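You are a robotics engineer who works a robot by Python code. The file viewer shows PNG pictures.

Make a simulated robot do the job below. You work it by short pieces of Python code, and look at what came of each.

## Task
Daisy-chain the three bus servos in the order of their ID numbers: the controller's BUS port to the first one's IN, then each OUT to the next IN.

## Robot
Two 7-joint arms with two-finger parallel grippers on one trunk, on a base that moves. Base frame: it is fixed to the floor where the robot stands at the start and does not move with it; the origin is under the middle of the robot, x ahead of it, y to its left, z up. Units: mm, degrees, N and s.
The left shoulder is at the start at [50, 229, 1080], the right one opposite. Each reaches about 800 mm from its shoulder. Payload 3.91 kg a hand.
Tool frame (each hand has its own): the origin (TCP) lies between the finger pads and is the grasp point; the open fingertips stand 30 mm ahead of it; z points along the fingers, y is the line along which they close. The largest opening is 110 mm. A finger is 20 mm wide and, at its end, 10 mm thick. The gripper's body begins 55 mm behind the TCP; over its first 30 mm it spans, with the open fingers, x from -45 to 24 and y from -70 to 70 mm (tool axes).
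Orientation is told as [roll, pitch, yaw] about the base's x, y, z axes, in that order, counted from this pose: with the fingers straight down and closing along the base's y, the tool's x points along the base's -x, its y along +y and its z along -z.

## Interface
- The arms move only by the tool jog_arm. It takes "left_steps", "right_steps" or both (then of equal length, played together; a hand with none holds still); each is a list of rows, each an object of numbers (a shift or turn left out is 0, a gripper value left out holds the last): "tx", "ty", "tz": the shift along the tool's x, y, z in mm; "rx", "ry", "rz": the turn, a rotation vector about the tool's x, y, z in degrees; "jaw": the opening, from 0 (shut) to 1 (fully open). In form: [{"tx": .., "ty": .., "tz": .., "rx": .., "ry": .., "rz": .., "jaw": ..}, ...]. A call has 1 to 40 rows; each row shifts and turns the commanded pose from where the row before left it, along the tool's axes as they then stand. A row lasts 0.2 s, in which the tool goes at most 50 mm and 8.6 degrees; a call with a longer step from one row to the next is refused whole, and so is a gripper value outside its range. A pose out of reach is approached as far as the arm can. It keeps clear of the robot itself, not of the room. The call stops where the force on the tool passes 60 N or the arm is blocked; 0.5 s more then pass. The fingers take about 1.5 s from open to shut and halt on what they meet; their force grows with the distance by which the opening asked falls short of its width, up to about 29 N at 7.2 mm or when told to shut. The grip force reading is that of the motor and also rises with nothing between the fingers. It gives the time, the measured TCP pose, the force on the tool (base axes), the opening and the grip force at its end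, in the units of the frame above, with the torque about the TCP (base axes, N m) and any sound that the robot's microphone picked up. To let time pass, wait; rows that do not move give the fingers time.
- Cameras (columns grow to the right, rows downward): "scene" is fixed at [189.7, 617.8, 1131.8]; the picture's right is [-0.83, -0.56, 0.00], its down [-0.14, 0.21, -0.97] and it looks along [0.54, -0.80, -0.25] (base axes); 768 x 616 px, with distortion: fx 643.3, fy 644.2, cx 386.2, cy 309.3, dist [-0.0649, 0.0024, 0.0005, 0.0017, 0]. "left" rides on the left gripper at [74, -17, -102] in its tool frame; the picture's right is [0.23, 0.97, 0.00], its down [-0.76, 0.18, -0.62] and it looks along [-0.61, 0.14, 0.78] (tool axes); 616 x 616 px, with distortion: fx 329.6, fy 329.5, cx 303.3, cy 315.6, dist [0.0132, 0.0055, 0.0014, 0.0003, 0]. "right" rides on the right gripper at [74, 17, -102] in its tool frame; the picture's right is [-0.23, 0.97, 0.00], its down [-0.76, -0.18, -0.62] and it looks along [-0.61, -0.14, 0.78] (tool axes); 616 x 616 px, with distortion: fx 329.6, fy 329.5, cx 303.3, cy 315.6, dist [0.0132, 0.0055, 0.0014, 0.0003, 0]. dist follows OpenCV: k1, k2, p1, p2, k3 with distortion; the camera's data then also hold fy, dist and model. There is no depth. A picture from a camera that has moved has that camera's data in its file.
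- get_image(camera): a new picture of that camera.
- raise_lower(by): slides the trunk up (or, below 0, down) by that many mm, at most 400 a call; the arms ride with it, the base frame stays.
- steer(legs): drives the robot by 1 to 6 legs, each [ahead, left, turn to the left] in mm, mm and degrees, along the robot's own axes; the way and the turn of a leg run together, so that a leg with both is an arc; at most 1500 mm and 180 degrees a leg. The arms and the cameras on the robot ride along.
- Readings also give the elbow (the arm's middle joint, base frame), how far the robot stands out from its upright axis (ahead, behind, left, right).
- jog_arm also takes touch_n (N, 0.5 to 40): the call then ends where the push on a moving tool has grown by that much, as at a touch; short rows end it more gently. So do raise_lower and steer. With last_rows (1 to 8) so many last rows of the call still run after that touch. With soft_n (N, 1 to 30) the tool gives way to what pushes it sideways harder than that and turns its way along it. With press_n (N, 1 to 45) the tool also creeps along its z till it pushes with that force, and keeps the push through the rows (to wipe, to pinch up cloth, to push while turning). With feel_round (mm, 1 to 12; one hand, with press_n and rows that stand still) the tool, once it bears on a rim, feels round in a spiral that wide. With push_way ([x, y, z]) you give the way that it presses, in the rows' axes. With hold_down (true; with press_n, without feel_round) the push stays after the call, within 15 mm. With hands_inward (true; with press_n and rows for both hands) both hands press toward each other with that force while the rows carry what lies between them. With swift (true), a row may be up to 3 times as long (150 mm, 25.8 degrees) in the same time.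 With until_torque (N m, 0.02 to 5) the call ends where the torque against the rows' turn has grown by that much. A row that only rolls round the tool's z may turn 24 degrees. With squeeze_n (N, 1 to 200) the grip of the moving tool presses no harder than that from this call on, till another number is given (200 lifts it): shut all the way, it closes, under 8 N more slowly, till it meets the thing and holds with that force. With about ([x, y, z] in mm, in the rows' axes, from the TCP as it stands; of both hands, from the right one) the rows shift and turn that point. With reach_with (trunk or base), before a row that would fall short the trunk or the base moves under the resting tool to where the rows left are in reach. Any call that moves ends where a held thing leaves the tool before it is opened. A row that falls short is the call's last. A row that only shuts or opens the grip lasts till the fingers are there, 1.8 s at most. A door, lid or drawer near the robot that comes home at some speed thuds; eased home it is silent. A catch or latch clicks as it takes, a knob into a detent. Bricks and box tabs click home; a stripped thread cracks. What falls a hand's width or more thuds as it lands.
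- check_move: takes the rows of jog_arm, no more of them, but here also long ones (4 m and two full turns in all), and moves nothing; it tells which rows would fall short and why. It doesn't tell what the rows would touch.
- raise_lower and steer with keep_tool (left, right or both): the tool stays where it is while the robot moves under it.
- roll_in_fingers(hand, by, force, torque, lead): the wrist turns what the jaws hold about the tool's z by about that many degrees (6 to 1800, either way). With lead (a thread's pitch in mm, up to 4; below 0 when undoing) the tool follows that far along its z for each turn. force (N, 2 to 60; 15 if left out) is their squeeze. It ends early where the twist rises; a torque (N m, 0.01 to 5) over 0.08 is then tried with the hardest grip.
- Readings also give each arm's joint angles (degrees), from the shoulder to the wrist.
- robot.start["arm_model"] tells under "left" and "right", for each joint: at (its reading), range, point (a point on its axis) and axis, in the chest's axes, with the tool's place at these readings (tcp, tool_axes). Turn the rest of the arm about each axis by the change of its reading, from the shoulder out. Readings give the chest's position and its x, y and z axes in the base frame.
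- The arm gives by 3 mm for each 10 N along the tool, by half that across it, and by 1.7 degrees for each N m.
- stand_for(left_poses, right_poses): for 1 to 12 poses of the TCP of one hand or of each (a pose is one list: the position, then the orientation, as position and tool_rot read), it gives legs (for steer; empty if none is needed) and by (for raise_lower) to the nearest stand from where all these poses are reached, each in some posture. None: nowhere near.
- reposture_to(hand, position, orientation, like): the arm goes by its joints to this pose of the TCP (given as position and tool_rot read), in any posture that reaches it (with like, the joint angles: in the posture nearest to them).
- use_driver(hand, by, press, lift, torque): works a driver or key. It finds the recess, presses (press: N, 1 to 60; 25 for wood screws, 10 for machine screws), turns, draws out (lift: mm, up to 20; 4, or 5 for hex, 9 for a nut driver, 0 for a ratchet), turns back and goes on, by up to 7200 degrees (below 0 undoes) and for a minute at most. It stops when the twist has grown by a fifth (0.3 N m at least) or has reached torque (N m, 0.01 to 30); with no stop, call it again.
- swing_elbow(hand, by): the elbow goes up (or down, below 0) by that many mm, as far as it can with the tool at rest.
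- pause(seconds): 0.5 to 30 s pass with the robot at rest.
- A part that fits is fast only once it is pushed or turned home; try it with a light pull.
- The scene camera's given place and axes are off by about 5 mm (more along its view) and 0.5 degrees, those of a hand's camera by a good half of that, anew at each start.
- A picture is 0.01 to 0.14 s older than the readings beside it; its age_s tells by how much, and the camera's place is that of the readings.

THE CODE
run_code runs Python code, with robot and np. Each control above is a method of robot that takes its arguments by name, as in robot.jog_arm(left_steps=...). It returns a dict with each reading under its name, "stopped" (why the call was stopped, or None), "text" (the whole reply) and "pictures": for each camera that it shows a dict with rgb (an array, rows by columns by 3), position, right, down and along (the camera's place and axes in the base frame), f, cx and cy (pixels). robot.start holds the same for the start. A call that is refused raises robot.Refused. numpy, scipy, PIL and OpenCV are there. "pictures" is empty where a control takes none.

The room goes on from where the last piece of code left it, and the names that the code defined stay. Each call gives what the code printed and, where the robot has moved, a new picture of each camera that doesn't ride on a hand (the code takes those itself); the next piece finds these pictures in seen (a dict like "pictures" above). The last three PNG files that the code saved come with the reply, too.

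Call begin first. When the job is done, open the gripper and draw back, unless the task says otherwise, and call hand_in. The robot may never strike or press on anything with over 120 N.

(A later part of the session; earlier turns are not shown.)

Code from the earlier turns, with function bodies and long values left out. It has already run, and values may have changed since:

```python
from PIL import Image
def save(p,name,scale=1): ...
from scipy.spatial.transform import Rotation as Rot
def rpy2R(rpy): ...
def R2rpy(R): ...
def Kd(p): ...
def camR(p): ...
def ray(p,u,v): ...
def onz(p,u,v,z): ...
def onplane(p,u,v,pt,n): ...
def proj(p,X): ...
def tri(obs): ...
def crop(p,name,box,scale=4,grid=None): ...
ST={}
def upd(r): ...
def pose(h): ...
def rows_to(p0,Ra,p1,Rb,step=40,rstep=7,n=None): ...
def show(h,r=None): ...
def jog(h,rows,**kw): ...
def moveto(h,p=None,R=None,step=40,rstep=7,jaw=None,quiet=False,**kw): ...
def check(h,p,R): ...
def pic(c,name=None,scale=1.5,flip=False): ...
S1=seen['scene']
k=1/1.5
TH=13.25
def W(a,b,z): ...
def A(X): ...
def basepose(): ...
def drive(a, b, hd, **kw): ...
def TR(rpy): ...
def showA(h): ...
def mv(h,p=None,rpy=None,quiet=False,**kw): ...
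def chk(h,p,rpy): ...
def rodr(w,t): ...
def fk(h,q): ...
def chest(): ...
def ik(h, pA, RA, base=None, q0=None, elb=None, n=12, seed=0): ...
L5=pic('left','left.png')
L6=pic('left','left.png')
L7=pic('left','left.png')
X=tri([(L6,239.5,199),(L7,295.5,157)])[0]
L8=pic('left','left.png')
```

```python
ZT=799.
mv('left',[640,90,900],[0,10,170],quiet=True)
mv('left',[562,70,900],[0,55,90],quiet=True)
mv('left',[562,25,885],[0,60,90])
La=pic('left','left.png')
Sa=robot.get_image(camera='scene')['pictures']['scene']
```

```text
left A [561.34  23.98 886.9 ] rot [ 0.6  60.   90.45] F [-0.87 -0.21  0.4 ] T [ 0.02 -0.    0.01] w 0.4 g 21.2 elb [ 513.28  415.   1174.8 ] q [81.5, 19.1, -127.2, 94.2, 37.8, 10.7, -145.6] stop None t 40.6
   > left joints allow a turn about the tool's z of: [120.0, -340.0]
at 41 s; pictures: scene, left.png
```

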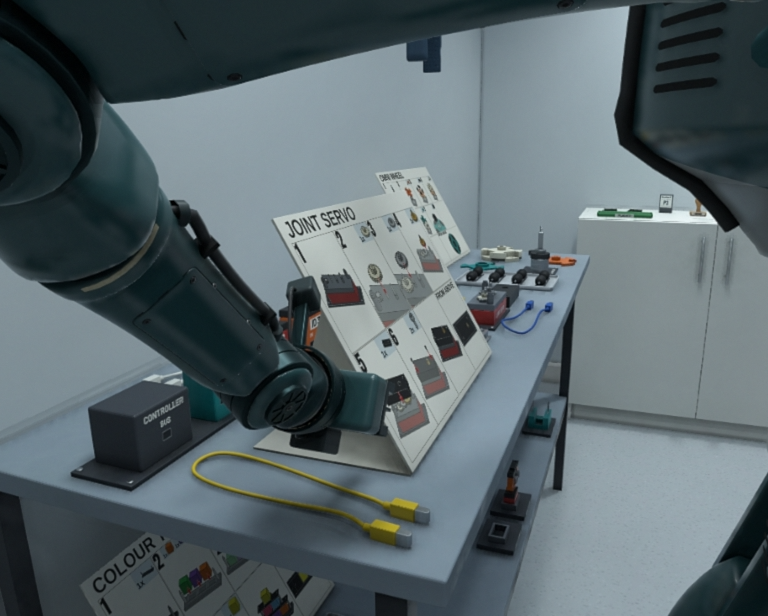

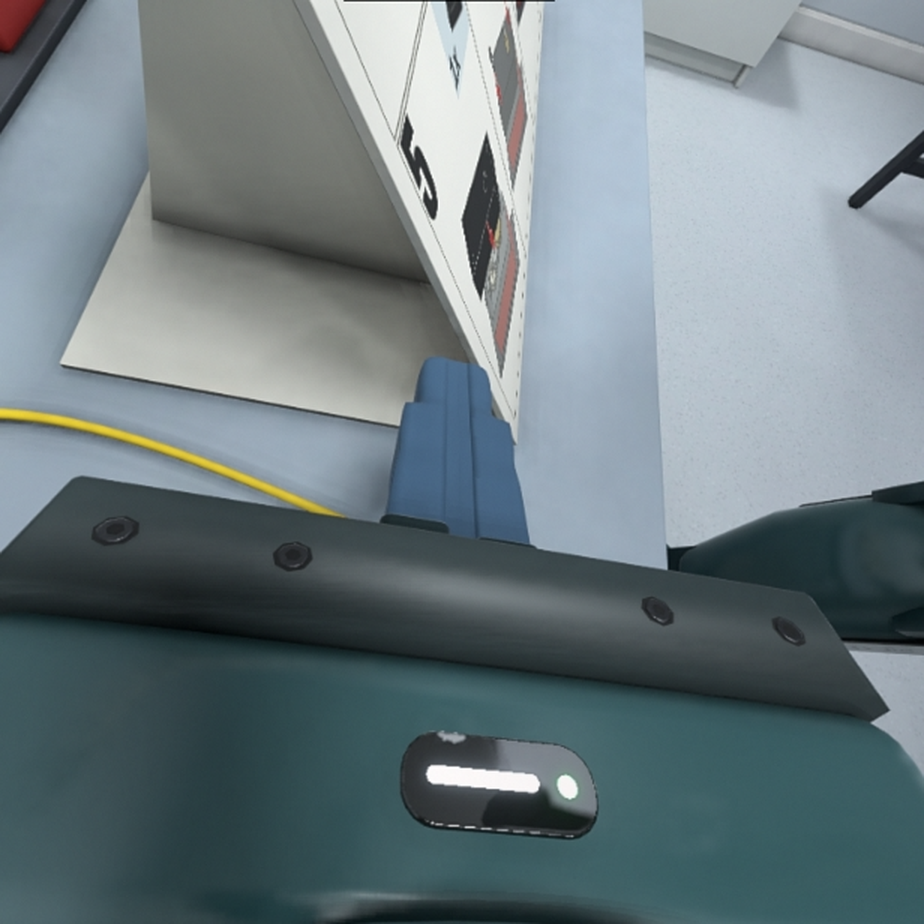

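```python
print(A(onz(La,62*k,365*k,801)),A(onz(La,516*k,441*k,801)))
X=onz(La,516*k,441*k,801)
print(A(onplane(La,305*k,10*k,X,W(0,1,0))),A(onplane(La,400*k,190*k,X,W(0,1,0))))
mv('left',[566,20,886],None,quiet=True)
for i in range(4):
    p=A(pose('left')[0]); r=mv('left',[566,p[1]-4,886],None,step=2,touch_n=6)
    if r['stopped']: break
Lb=pic('left','left.png')
print(A(onz(Lb,62*k,365*k,801)))
```

```text
[711.35 -21.26 801.  ] [519.99 -26.87 801.  ]
[605.9  -26.87 945.02] [586.4  -26.87 915.62]
left A [565.2   16.39 886.  ] rot [ 0.7  60.   90.35] F [ 0.6   0.37 -0.3 ] T [ 0.01 -0.02  0.02] w 0.4 g 21.2 elb [ 516.34  409.66 1172.  ] q [81.4, 17.4, -127.2, 92.5, 37.9, 11.0, -144.7] stop None t 42.2
   > left joints allow a turn about the tool's z of: [120.0, -340.0]
left A [565.9  11.5 887. ] rot [ 0.8  60.   90.35] F [-0.61  0.04 -0.4 ] T [-0.   -0.02  0.02] w 0.4 g 21.2 elb [ 514.    405.38 1174.1 ] q [81.2, 16.8, -127.0, 92.0, 37.9, 10.8, -144.4] stop None t 43.1
   > left joints allow a turn about the tool's z of: [120.0, -340.0]
left A [565.08   8.   885.2 ] rot [ 0.7  60.1  90.45] F [0.02 1.84 0.3 ] T [-0.02  0.01  0.  ] w 0.4 g 21.1 elb [ 515.23  400.16 1169.7 ] q [80.9, 16.3, -126.7, 91.5, 37.8, 10.7, -144.3] stop None t 44.0
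   > left joints allow a turn about the tool's z of: [120.0, -340.0]
left A [566.82   4.92 886.6 ] rot [ 0.7  60.1  90.55] F [-1.09 -0.26  0.  ] T [0.   0.05 0.02] w 0.4 g 22.0 elb [ 518.83  399.73 1174.  ] q [81.1, 15.6, -126.7, 91.0, 37.9, 10.7, -143.8] stop None t 44.9
   > left joints allow a turn about the tool's z of: [120.0, -340.0]
[717.32 -40.05 801.  ]
at 45 s; pictures: scene, left.png
```

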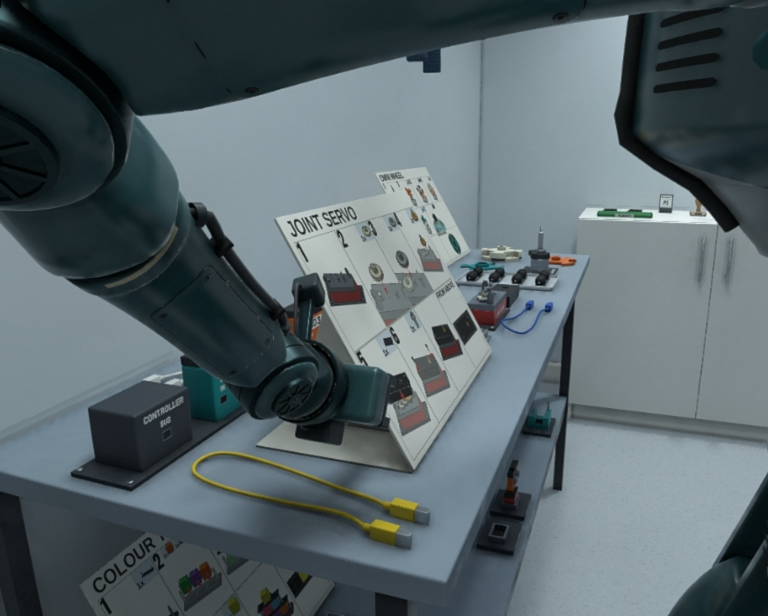

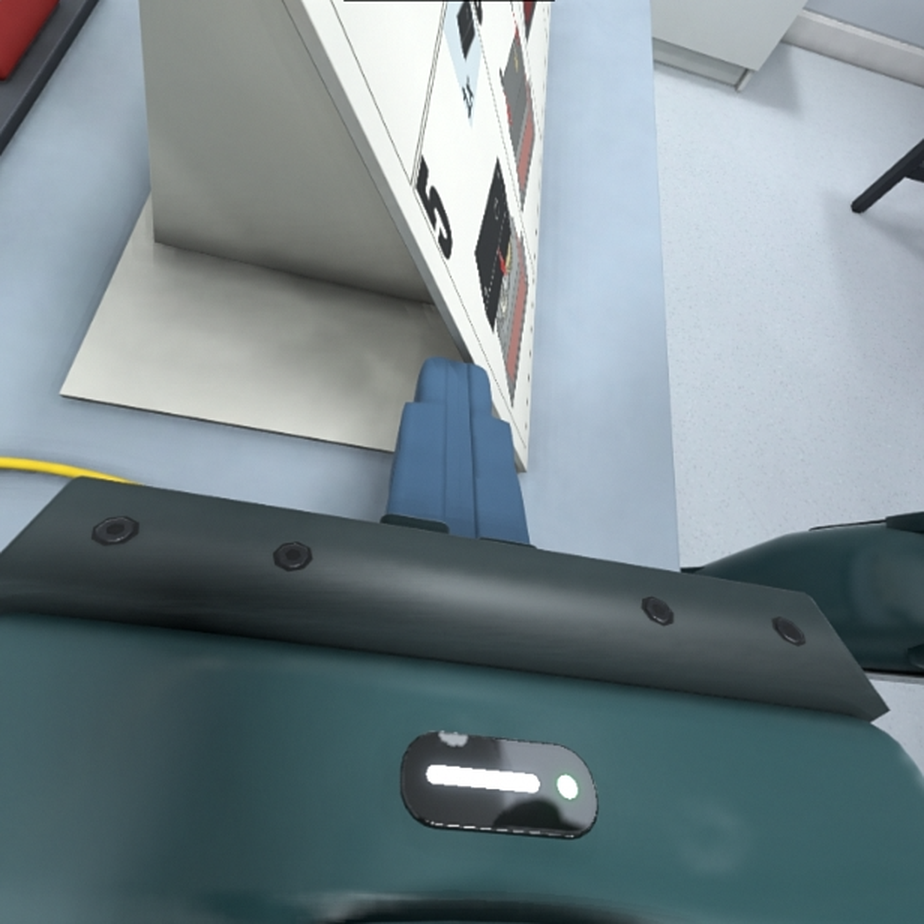

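```python
mv('left',[566,90,920],[0,55,90],quiet=True)
mv('left',[560,250,1150],[0,30,130],quiet=True)
showA('left')
chk('right',[400,-350,1300],[0,70,-270+360])
for q,pts in ik('right',[350,-600,1350],[0,80,90],n=6): print(q,pts[3])
for q,pts in ik('right',[350,-600,1350],[0,-60,-90],n=6): print(q,pts[3])
```

```text
left A [ 560.98  248.44 1150.4 ] rot [  0.    29.7  130.35] F [ 0.75  0.13 -0.5 ] T [-0.03 -0.01  0.  ] w 0.4 g 21.5 elb [ 385.1   593.13 1253.5 ] q [95.3, 61.1, -77.4, 130.5, -87.5, 73.5, 21.8] stop None t 50.6
   > left joints allow a turn about the tool's z of: [190.0, -150.0]
right hand would fall short: row 6, 7, 8, 9, 10, 11, 12, 13, 14, 15 (row 6: joint 6, 7 at its end (1 is at the shoulder); short by 9.0 mm and 4.0 degrees; another posture of the arm reaches the last pose; with reach_with the robot looks for a place from which the rows are in reach)
[ 24.79  54.85  52.43 118.55 160.72  99.36   7.71] [ 303.47 -391.13 1086.73]
[ 154.5    -1.37   99.93  118.51 -162.     18.88 -170.  ] [ 359.44 -140.8  1510.51]
[ 154.5    -1.38   99.92  118.5  -162.     18.86 -170.  ] [ 359.47 -140.75 1510.5 ]
[  65.19  130.04  -49.4   118.51 -145.28   88.23   79.39] [  58.03 -375.94 1322.54]
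[ -37.85   66.91   88.53  118.53    5.84 -103.21 -139.8 ] [ 160.15 -421.7  1150.07]
[ 102.24  107.93  -54.64  107.17   32.5  -113.     49.23] [ 142.52 -428.7  1226.27]
[ 140.99   -0.86   83.45  107.1  -109.25  -25.74  -36.76] [ 416.25 -143.68 1474.35]
[ 154.04   -1.17   93.8   107.1  -139.91  -14.46  -14.45] [ 359.75 -142.14 1510.3 ]
[106.26  11.91  57.24 107.1  -78.43 -63.62 -40.31] [ 507.62 -208.76 1326.17]
at 51 s; pictures: scene
```

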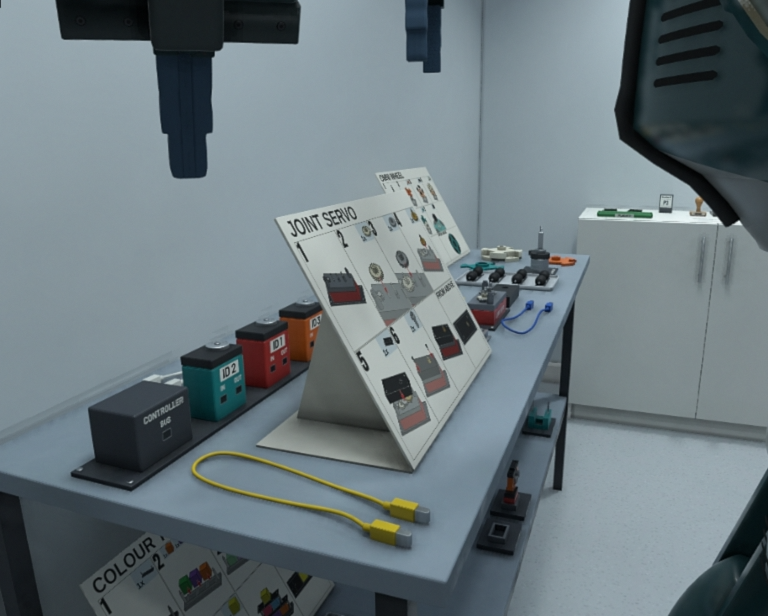

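```python
def picf(c,name,scale=1.5):
    p=pic(c); Image.fromarray(p['rgb'][::-1,::-1]).resize((924,924),Image.LANCZOS).save(name); return p
mv('right',[480,-480,1320],[0,-55,-90])
R3=picf('right','a.png')
mv('right',[420,-520,1320],[0,-55,-125])
R4=picf('right','b.png')
```

```text
right A [ 514.87 -327.83 1286.2 ] rot [-14.9  -28.6  -36.35] F [ 0.07  0.29 -0.3 ] T [-0.02  0.05 -0.02] w 109.9 g 0.0 elb [ 256.49 -415.96 1340.3 ] q [168.9, 70.9, -134.0, 117.4, -89.7, 115.6, -110.1] stop None t 52.8
   > right hand out of reach, approached as far as the arm can: row 9 (row 9: joint 1, 6 at its end (1 is at the shoulder); short by 12.0 mm and 3.0 degrees)
   > right joints allow a turn about the tool's z of: [280.0, -60.0]
right A [ 514.81 -327.62 1286.3 ] rot [-14.8  -28.5  -36.25] F [ 0.27 -0.17 -0.9 ] T [ 0.01 -0.01 -0.01] w 109.9 g 0.1 elb [ 256.49 -415.96 1340.3 ] q [168.9, 70.9, -134.0, 117.4, -89.7, 115.6, -110.1] stop None t 53.1
   > right hand out of reach, approached as far as the arm can: row 1 (row 1: joint 1, 6 at its end (1 is at the shoulder); short by 17.0 mm and 6.0 degrees)
   > right joints allow a turn about the tool's z of: [280.0, -60.0]
at 53 s; pictures: scene, a.png, b.png
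```

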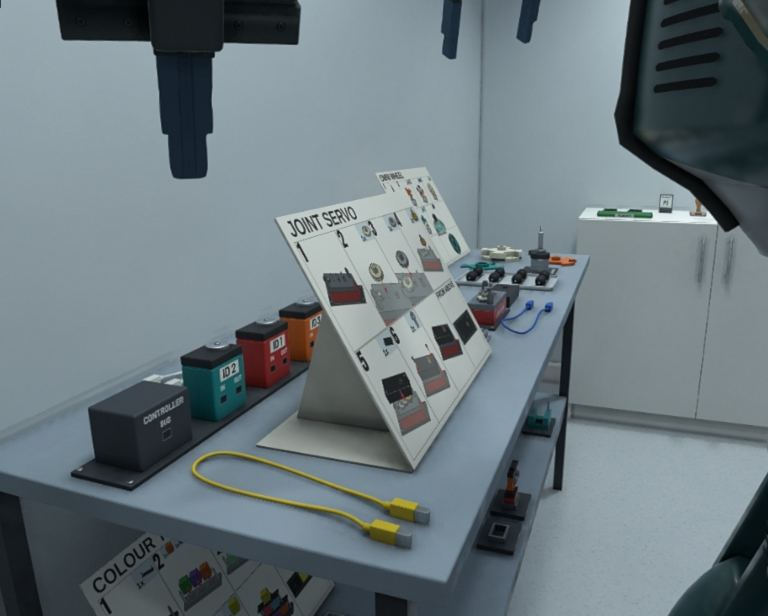

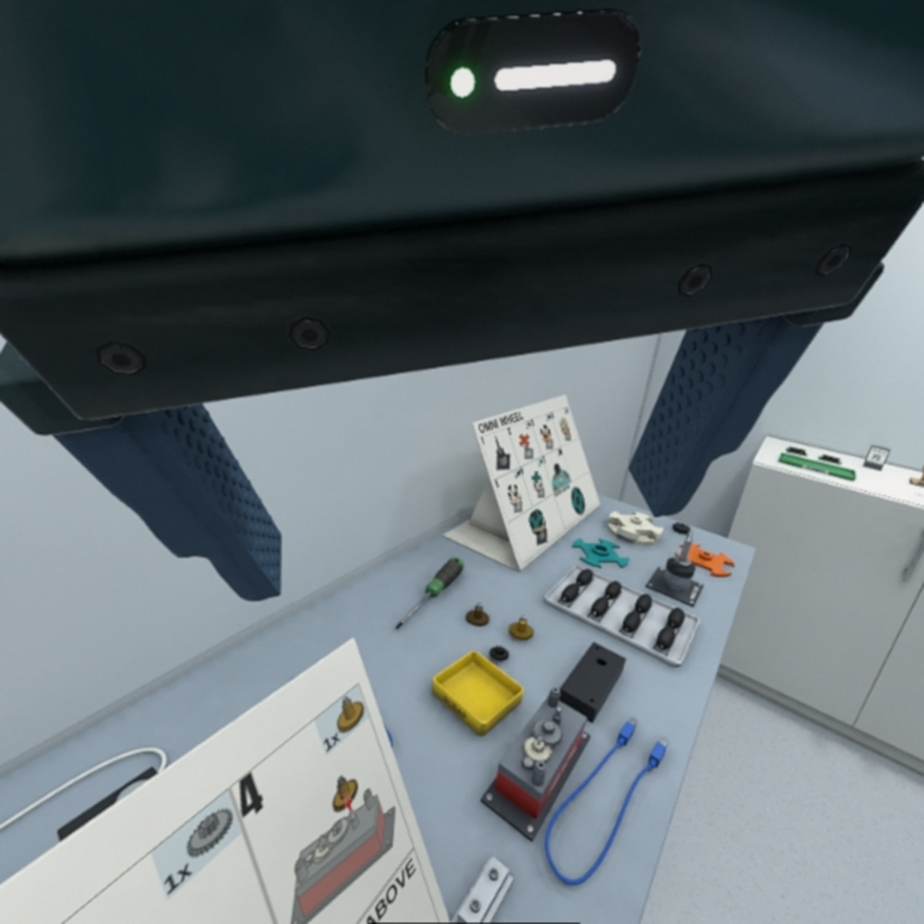

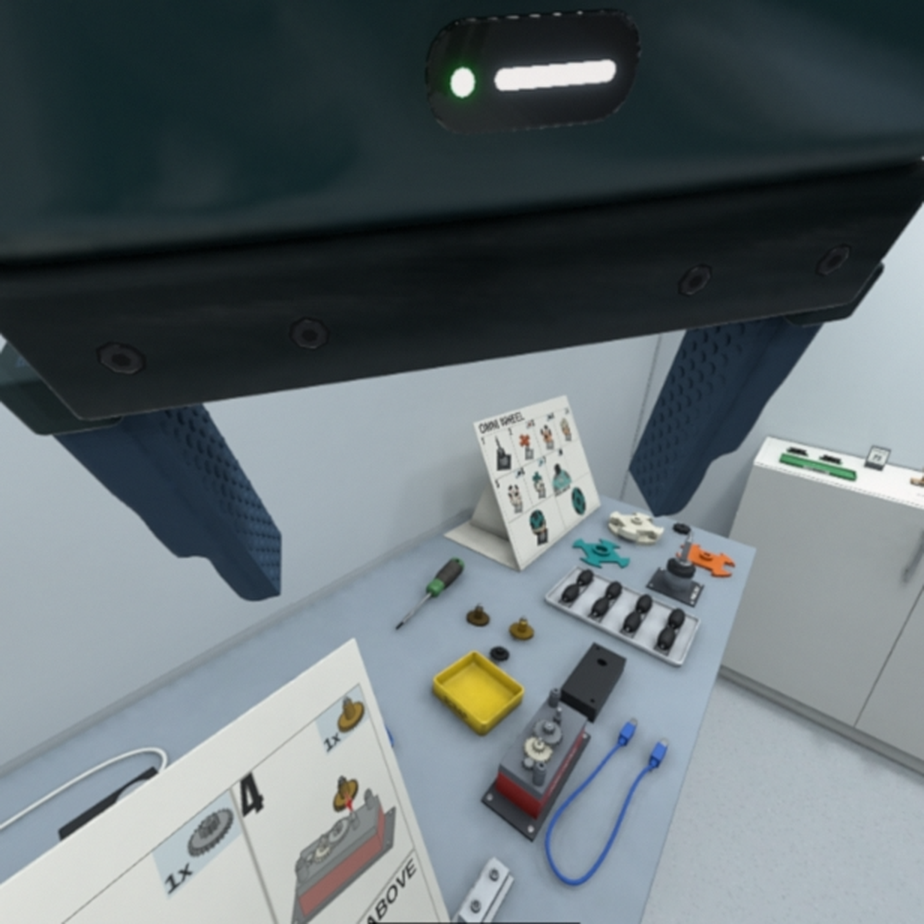

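```python
mv('right',[550,-160,1260],[0,0,0])
mv('left',[560,300,1250],[0,70,180])
drive(0,100,0)
def turn(d):
    r=upd(robot.steer(legs=[[0,0,d]])); print(ST['robot x, y, heading'],r['stopped'],ST['stands out'])
turn(-100)
La1=pic('left','a.png')
turn(-60)
La2=pic('left','b.png')
turn(-70)
La3=pic('left','c.png')
```

```text
right A [ 553.45 -163.09 1258.9 ] rot [-0.4  -0.2  -0.35] F [-0.86  0.72  0.1 ] T [-0.02  0.04  0.03] w 109.9 g 0.2 elb [ 343.44 -369.55 1380.7 ] q [143.3, 54.1, -115.2, 106.0, -56.6, 101.1, -131.3] stop None t 55.3
   > right joints allow a turn about the tool's z of: [310.0, -40.0]
left A [ 562.86  273.47 1199.6 ] rot [ -6.3   49.3  149.75] F [-0.29  0.07  0.  ] T [ 0.03 -0.02 -0.02] w 0.4 g 21.7 elb [ 348.7  609.6 1258. ] q [100.7, 68.2, -75.2, 143.6, -108.7, 73.1, 52.9] stop None t 56.9
   > left hand out of reach, approached as far as the arm can: row 6 (row 6: joint 4 at its end (1 is at the shoulder); short by 10.0 mm and 6.0 degrees)
   > left joints allow a turn about the tool's z of: [220.0, -120.0]
base [ -3.09 101.61   0.  ] 0.15000000000000036 None [428.0, 295.0, 569.0, 540.0] chest [  -3.86   99.23 1228.1 ]
[-21.1, 93.6, -87.0] None [429.0, 295.0, 569.0, 540.0]
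[-22.5, 89.9, -146.5] None [429.0, 295.0, 569.0, 540.0]
[-23.4, 93.2, 144.3] None [429.0, 295.0, 569.0, 540.0]
at 70 s; pictures: scene, a.png, b.png, c.png
```

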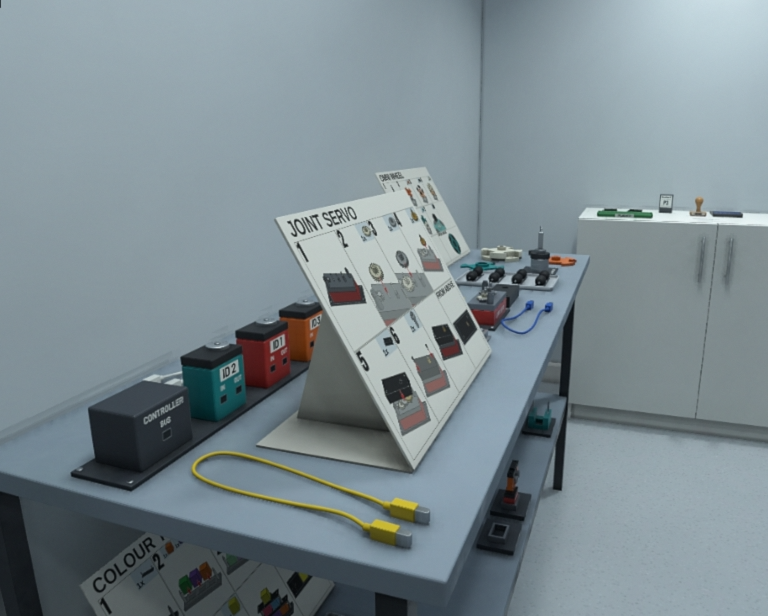

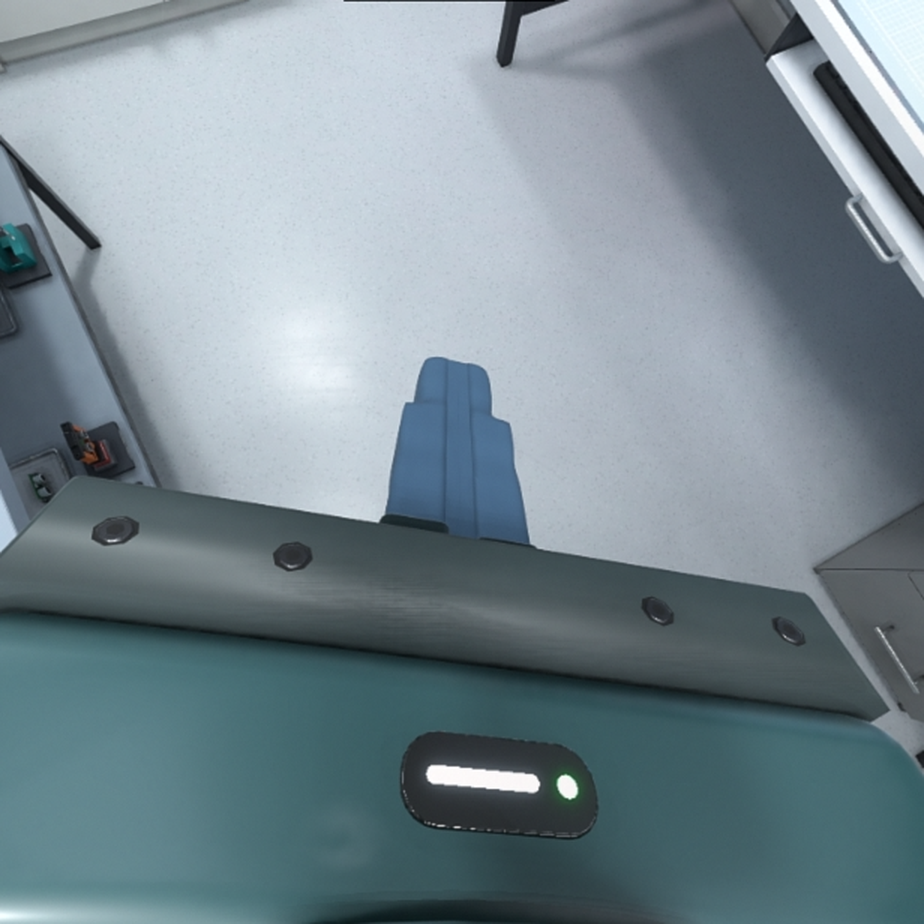

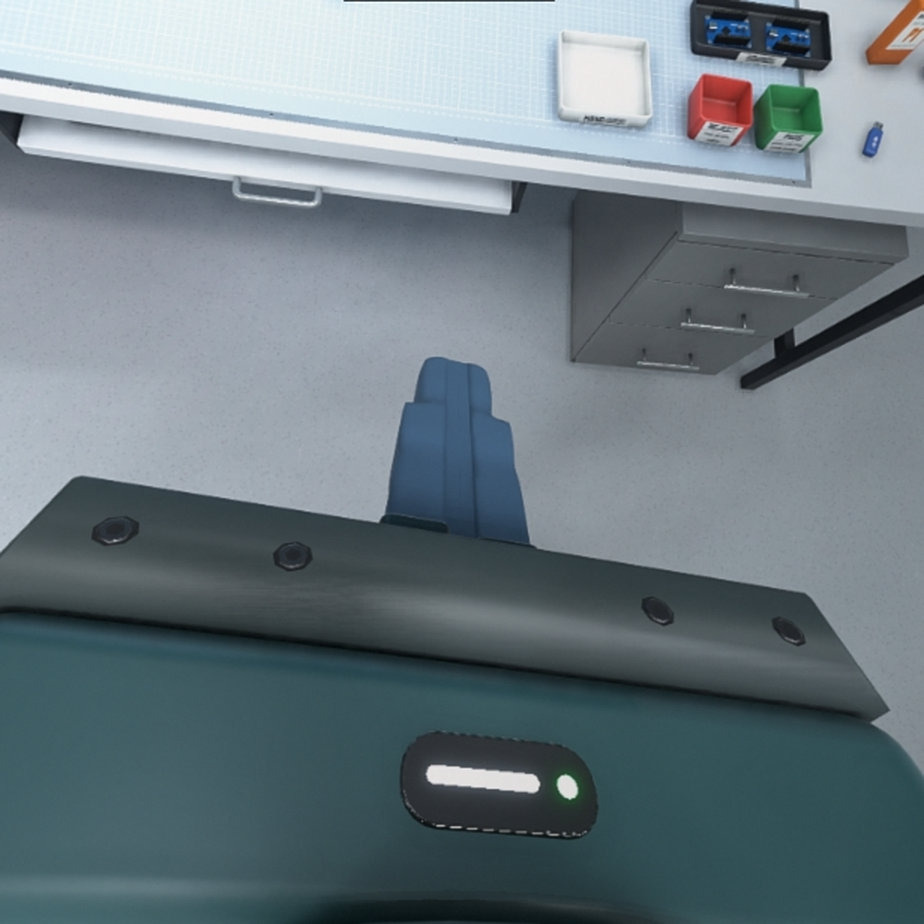

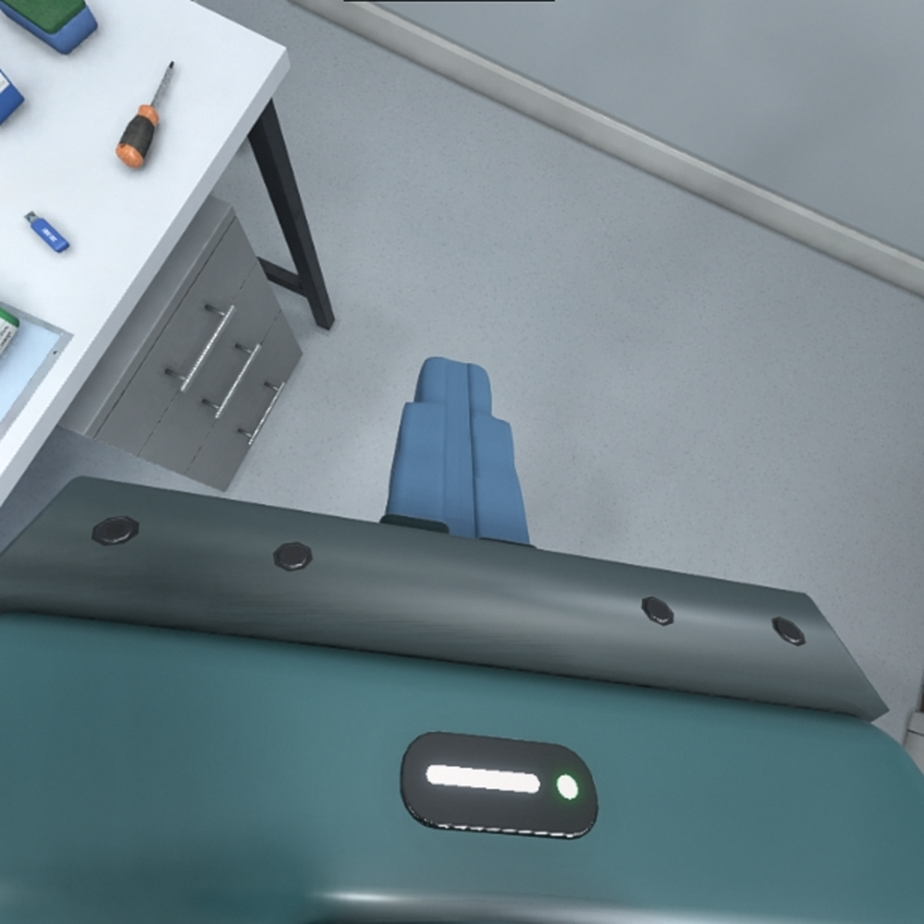

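```python
def basefr():
    p,h=basepose(); return p,Rot.from_euler('z',h,degrees=True).as_matrix()
def mvr(h,p=None,rpy=None,**kw):
    # robot-relative move
    o,B=basefr()
    r=moveto(h,None if p is None else o+B@np.array(p,float),None if rpy is None else B@rpy2R(rpy),quiet=True,**kw)
    pp,R=pose(h); print(h,'rel',B.T@(pp-o),R2rpy(B.T@R),ST[h+'_joint angles'],ST['stopped'],[l for l in ST['text'].split('\n') if 'reach' in l]); return r
turn(75)
mvr('left',[520,200,1300],[0,80,180])
Ld1=pic('left','a.png')
mvr('left',[520,350,1300],[0,80,190])
Ld2=pic('left','b.png')
```

```text
[-26.1, 96.6, -140.7] None [429.0, 295.0, 569.0, 540.0]
left rel [ 521.96  199.27 1303.2 ] [   0.9   80.2 -179.4] [98.6, 55.7, -76.5, 127.9, -149.7, 77.3, 74.3] None []
left rel [ 518.62  348.8  1299.1 ] [  -1.5   80.1 -171.2] [94.2, 76.4, -72.5, 125.6, -147.0, 66.7, 66.4] None []
at 76 s; pictures: scene, a.png, b.png
```

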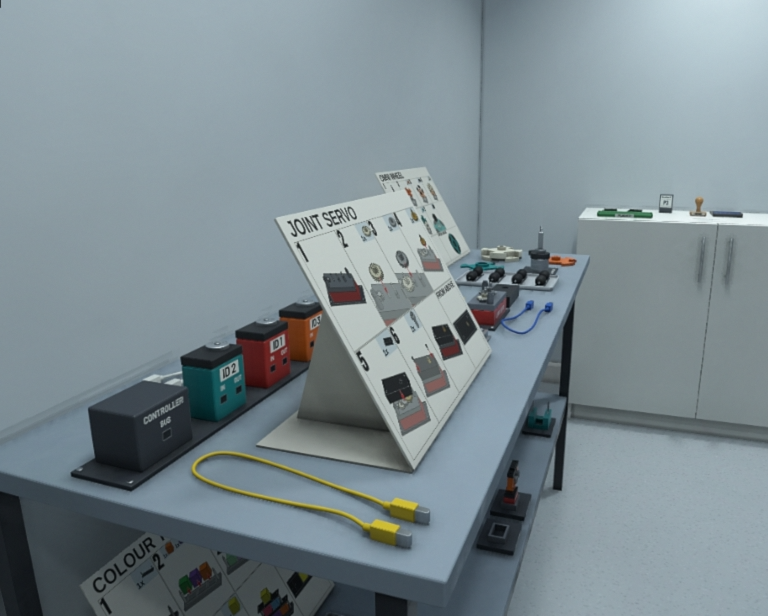

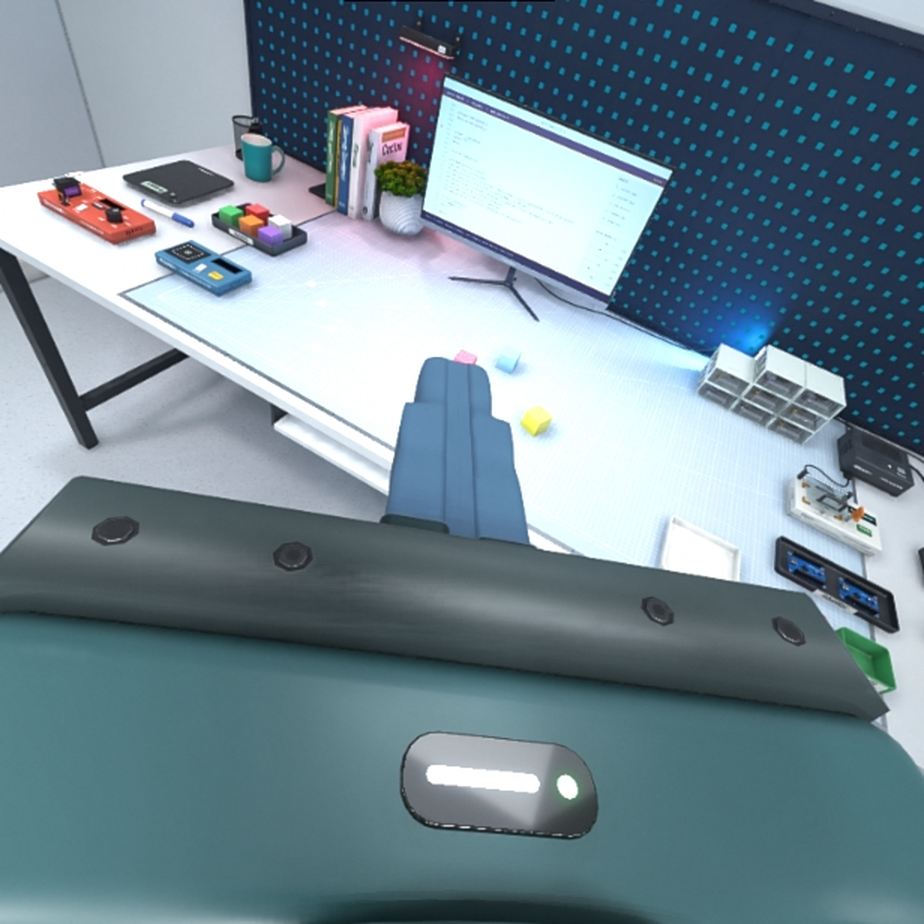

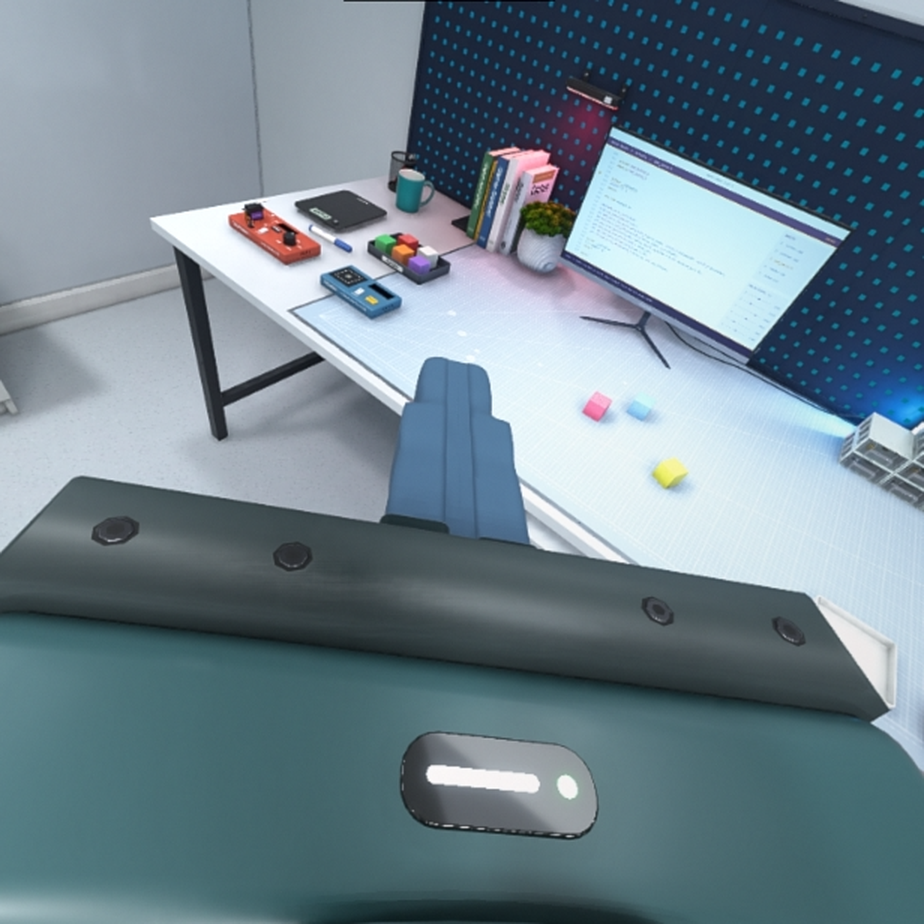

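```python
pts=dict(matcorner=((119,294),(289,311)),yellow=((537,420),(670,472)),lblue=((508,360),(641,405)),pink=((466,358),(597,405)),dev=((218,296),(371,320)),dev2=((250,283),(401,305)),stand=((537,319),(668,366)),stand2=((450,279),(581,317)),tray=((672,517),(819,598)),ctray=((275,255),(421,283)))
for n,(p1,p2) in pts.items():
    X,e=tri([(Ld1,p1[0]*k,p1[1]*k),(Ld2,p2[0]*k,p2[1]*k)]);print(n,A(X),e)
X,e=tri([(La2,874*k,140*k),(La3,50*k,233*k)]);print('usb',A(X),e)
for zz in (750,):
    print(A(onz(La2,0,95*k,zz)),A(onz(La2,924*k,212*k,zz)),A(onz(La2,558*k,120*k,zz+15)),A(onz(La2,560*k,32*k,zz+15)),A(onz(La2,18*k,150*k,zz-50)),A(onz(La2,280*k,203*k,zz-70)))
```

```text
matcorner [ -854.42 -1185.01   747.65] [0.31, 0.31]
yellow [-1117.17  -356.07   751.66] [0.56, 0.56]
lblue [-1255.1   -487.6    758.62] [1.96, 1.96]
pink [-1180.63  -561.52   755.03] [5.16, 5.16]
dev [ -985.22 -1067.     747.72] [1.21, 1.21]
dev2 [-1055.73 -1044.77   768.62] [4.5, 4.5]
stand [-1517.82  -508.1    737.14] [0.42, 0.42]
stand2 [-1524.72  -780.28   727.09] [1.44, 1.44]
tray [-1021.55   -52.61   773.57] [0.42, 0.42]
ctray [-1213.7  -1115.38   747.31] [0.34, 0.34]
usb [-950.53  439.58  737.57] [0.79, 0.79]
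[-824.6  -743.71  750.  ] [-825.89  490.65  750.  ] [-889.84  -49.17  765.  ] [-1033.62   -49.38   765.  ] [-794.28 -754.53  700.  ] [-781.17 -425.63  680.  ]
at 76 s; pictures: none, as the robot has not moved
```

```python
mvr('left',[400,300,1250],[0,30,130])
turn(TH+140.7)
drive(200,-30,0)
showA('left');showA('right')
tl=np.radians(30.4)
zt_=np.array([-np.sin(tl),0,-np.cos(tl)]);yt_=np.array([np.cos(tl),0,-np.sin(tl)]);RG=np.c_[np.cross(yt_,zt_),yt_,zt_]
print(R2rpy(RG))
for q,pts in ik('right',[668,-241,1055],RG,n=8): print(q,pts[3],pts[5])
```

```text
left rel [ 400.09  301.09 1250.5 ] [  0.2  30.  129.9] [102.6, 76.9, -67.3, 112.6, -67.5, 90.9, -7.5] None []
[-24.7, 93.7, 15.0] None [441.0, 295.0, 592.0, 540.0]
base [176.7  -15.31   0.  ] 1.75 stopped in leg 1: the robot was blocked (the scanner: something stands in the base's way); the commanded pose is now the measured one [441.0, 295.0, 592.0, 541.0] chest [ 178.77  -13.02 1230.7 ]
left A [ 568.52  299.67 1250.3 ] rot [  0.1   30.   131.95] F [-0.61  0.04 -0.4 ] T [-0.02  0.   -0.03] w 0.4 g 21.3 elb [ 295.    515.92 1256.6 ] q [102.6, 76.9, -67.4, 112.6, -67.6, 90.9, -7.4] stop stopped in leg 1: the robot was blocked (the scanner: something stands in the base's way); the commanded pose is now the measured one t 91.5
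   > stops so far: 1
   > stopped in leg 1: the robot was blocked (the scanner: something stands in the base's way); the commanded pose is now the measured one
right A [ 566.98 -264.9  1258.3 ] rot [-0.3  -0.2   1.35] F [ 0.54 -0.33  0.4 ] T [-0.01 -0.02  0.01] w 109.9 g 0.0 elb [ 367.31 -479.35 1381.6 ] q [143.2, 54.2, -115.3, 106.5, -56.9, 100.7, -131.1] stop stopped in leg 1: the robot was blocked (the scanner: something stands in the base's way); the commanded pose is now the measured one t 91.5
   > stops so far: 1
   > stopped in leg 1: the robot was blocked (the scanner: something stands in the base's way); the commanded pose is now the measured one
[-30.4   0.  -90. ]
[ 115.46   22.67 -145.     67.82  -34.88   91.52  -68.3 ] [ 508.14 -341.08 1340.82] [ 764.11 -240.99 1218.92]
[ 115.05  -18.52  144.51   67.3  -146.26  -91.47   68.85] [ 509.38 -144.56 1342.03] [ 765.51 -242.27 1218.53]
[ 114.64  -19.67  142.73   67.82 -144.67  -91.7    67.87] [ 508.37 -139.12 1339.66] [ 764.14 -241.14 1218.91]
[  91.46   35.01  -95.02   67.81  110.58 -111.43  127.3 ] [ 505.75 -393.82 1235.75] [ 764.21 -241.12 1218.87]
at 91 s; pictures: scene
```

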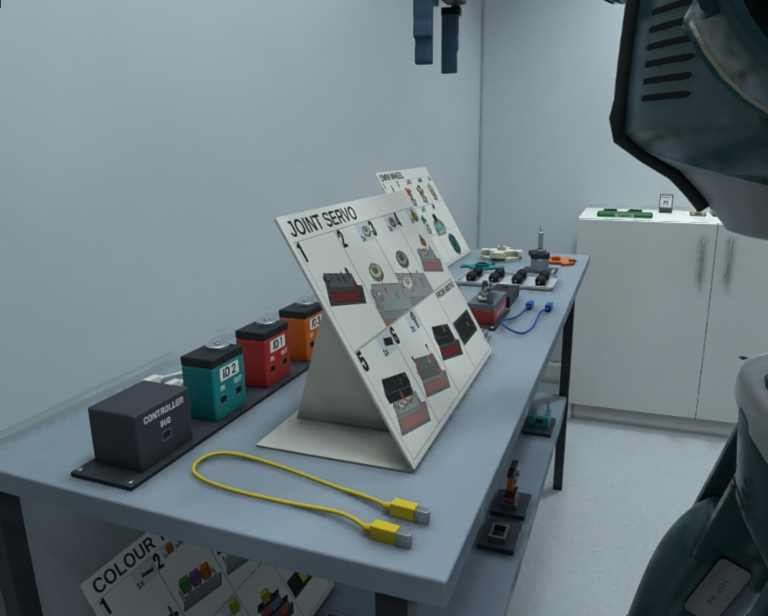

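```python
PG=np.array([673,-241,1063.])
pre=PG-zt_*75
chk('right',pre,R2rpy(RG))
r=upd(robot.raise_lower(by=40))
chk('right',pre,R2rpy(RG))
```

```text
every row is in reach
every row is in reach
at 93 s; pictures: scene
```

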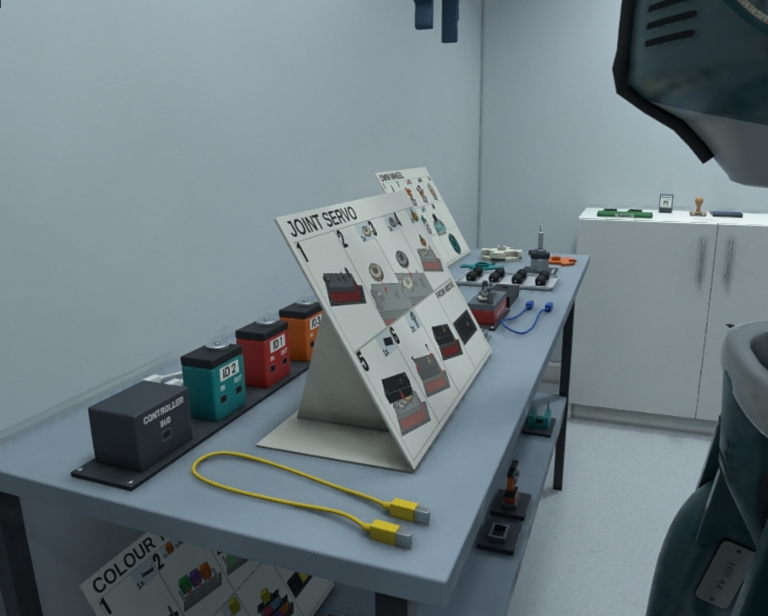

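```python
mv('right',pre+[0,0,15],RG,jaw=0.6)
Rp1=pic('right','a.png')
mv('right',pre+[0,-90,15],RG,quiet=True)
Rp2=pic('right','b.png')
mv('right',pre,RG)
```

```text
right A [ 710.57 -240.16 1143.4 ] rot [-30.4   -0.2  -89.95] F [0.18 1.19 1.  ] T [ 0.01  0.06 -0.01] w 66.7 g 0.0 elb [ 522.08 -326.45 1352.2 ] q [108.9, 20.1, -130.8, 48.1, -43.5, 107.6, -69.8] stop None t 95.8
   > right joints allow a turn about the tool's z of: [240.0, -100.0]
   > stops so far: 1
right A [ 711.14 -241.22 1126.8 ] rot [-30.3    0.   -90.05] F [-0.26 -0.66 -0.6 ] T [ 0.01 -0.    0.01] w 66.7 g 0.1 elb [ 523.32 -329.   1345.5 ] q [107.1, 20.7, -129.8, 48.7, -44.7, 105.9, -69.6] stop None t 97.9
   > right joints allow a turn about the tool's z of: [240.0, -110.0]
   > stops so far: 1
at 98 s; pictures: scene, a.png, b.png
```

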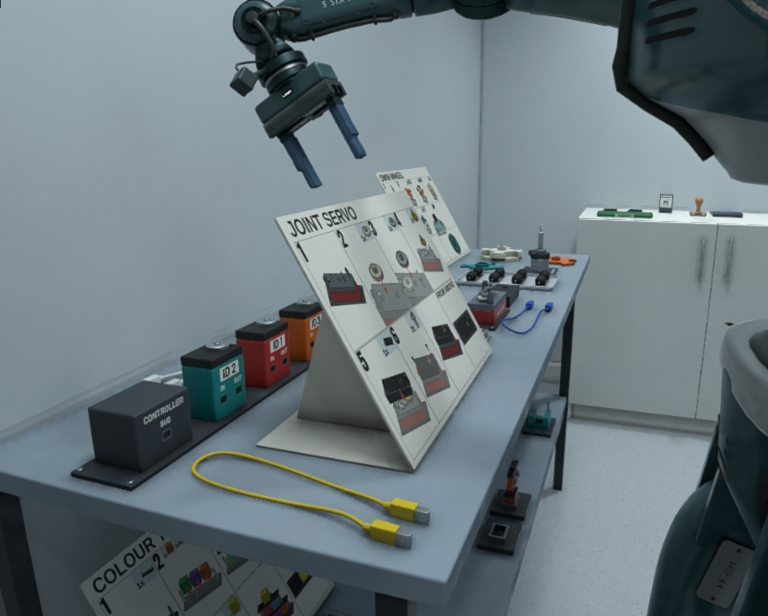

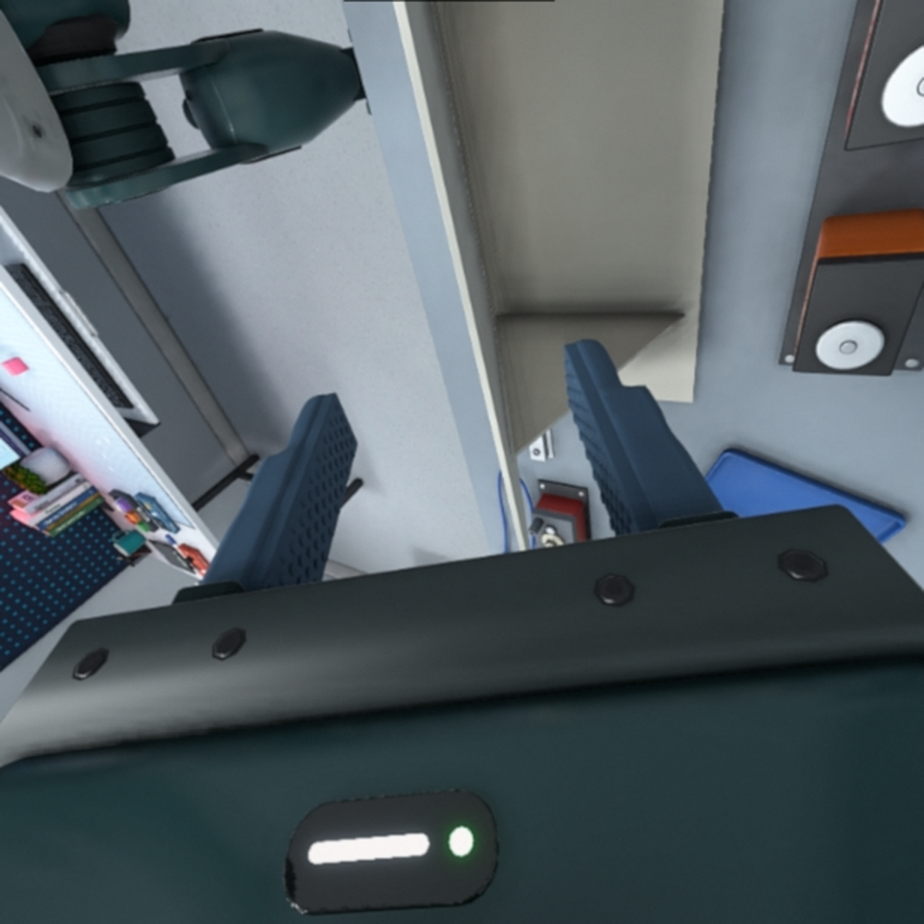

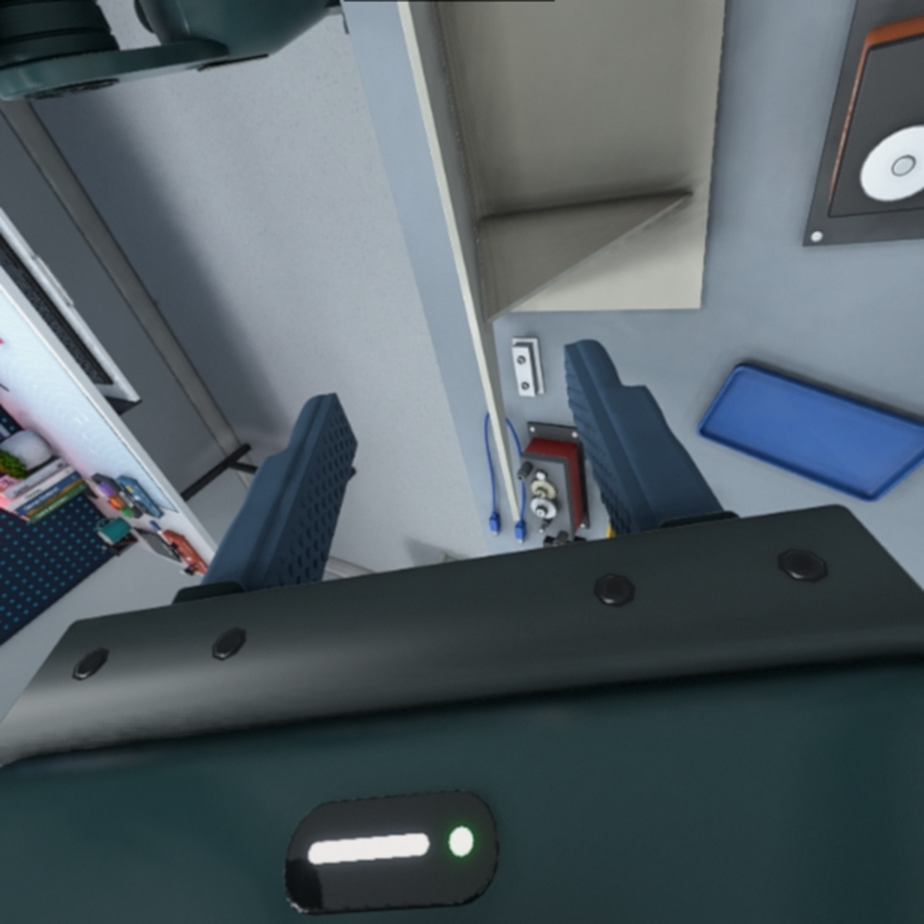

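```python
for p,uv in [(Rp1,[(400,5),(462,285),(519,545)]),(Rp2,[(404,5),(465,285),(515,515)])]:
    for u,v in uv: 
        X=A(onz(p,u*k,v*k,1062)); print(X,(X-PG)@yt_)
print('foot br',A(onz(Rp1,693*k,402*k,801)),A(onz(Rp2,701*k,308*k,801)), A(tri([(Rp1,693*k,402*k),(Rp2,701*k,308*k)])[0]))
print('foot back',A(onz(Rp1,722*k,5*k,801)))
print('gusset',A(onz(Rp1,684*k,314*k,801)),A(onz(Rp2,691*k,193*k,801)))
print('screw',A(tri([(Rp1,790*k,358*k),(Rp2,817*k,236*k)])[0]))
print('horn3',A(tri([(Rp1,848*k,346*k),(Rp2,903*k,165*k)])[0]))
print('tray',[A(onz(Rp2,u*k,v*k,812)) for u,v in [(742,362),(697,431),(872,499)]])
print('metal',[A(onz(Rp2,u*k,v*k,805)) for u,v in [(511,338),(537,338),(544,395),(519,396)]])
```

```text
[ 668.29 -149.37 1062.  ] -3.5606257413739626
[ 668.35 -229.33 1062.  ] -3.5085721760903206
[ 667.7  -379.36 1062.  ] -4.065068790076752
[ 671.52 -241.27 1062.  ] -0.7699535781501031
[ 671.71 -320.65 1062.  ] -0.6100206207671598
[ 671.62 -444.65 1062.  ] -0.6871210597091743
foot br [ 713.82 -445.52  801.  ] [ 716.4 -445.6  801. ] [ 714.95 -446.14  799.91]
foot back [ 711.59 -174.41  801.  ]
gusset [ 702.02 -360.76  801.  ] [ 703.99 -360.61  801.  ]
screw [ 781.83 -395.77  804.98]
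horn3 [ 807.3  -339.22  893.05]
tray [array([ 750.88, -486.46,  812.  ]), array([ 722.46, -558.64,  812.  ]), array([ 857.96, -609.7 ,  812.  ])]
metal [array([ 543.55, -472.36,  805.  ]), array([ 572.16, -471.88,  805.  ]), array([ 571.16, -537.5 ,  805.  ]), array([ 541.1 , -541.44,  805.  ])]
at 98 s; pictures: none, as the robot has not moved
```

```python
PG=np.array([670.5,-236,1062.])
mv('right',PG-zt_*50,RG,quiet=True)
mv('right',PG+zt_*12,RG,step=10,touch_n=4)
Rp3=pic('right','a.png')
```

```text
right A [ 664.04 -236.19 1053.  ] rot [-30.3    0.1  -90.05] F [-0.44 -0.1  -0.6 ] T [0.02 0.01 0.  ] w 66.7 g 0.1 elb [ 514.97 -369.26 1322.4 ] q [103.1, 29.4, -126.4, 68.1, -51.0, 93.8, -60.4] stop None t 101.5
   > right joints allow a turn about the tool's z of: [240.0, -120.0]
   > stops so far: 1
at 101 s; pictures: scene, a.png
```

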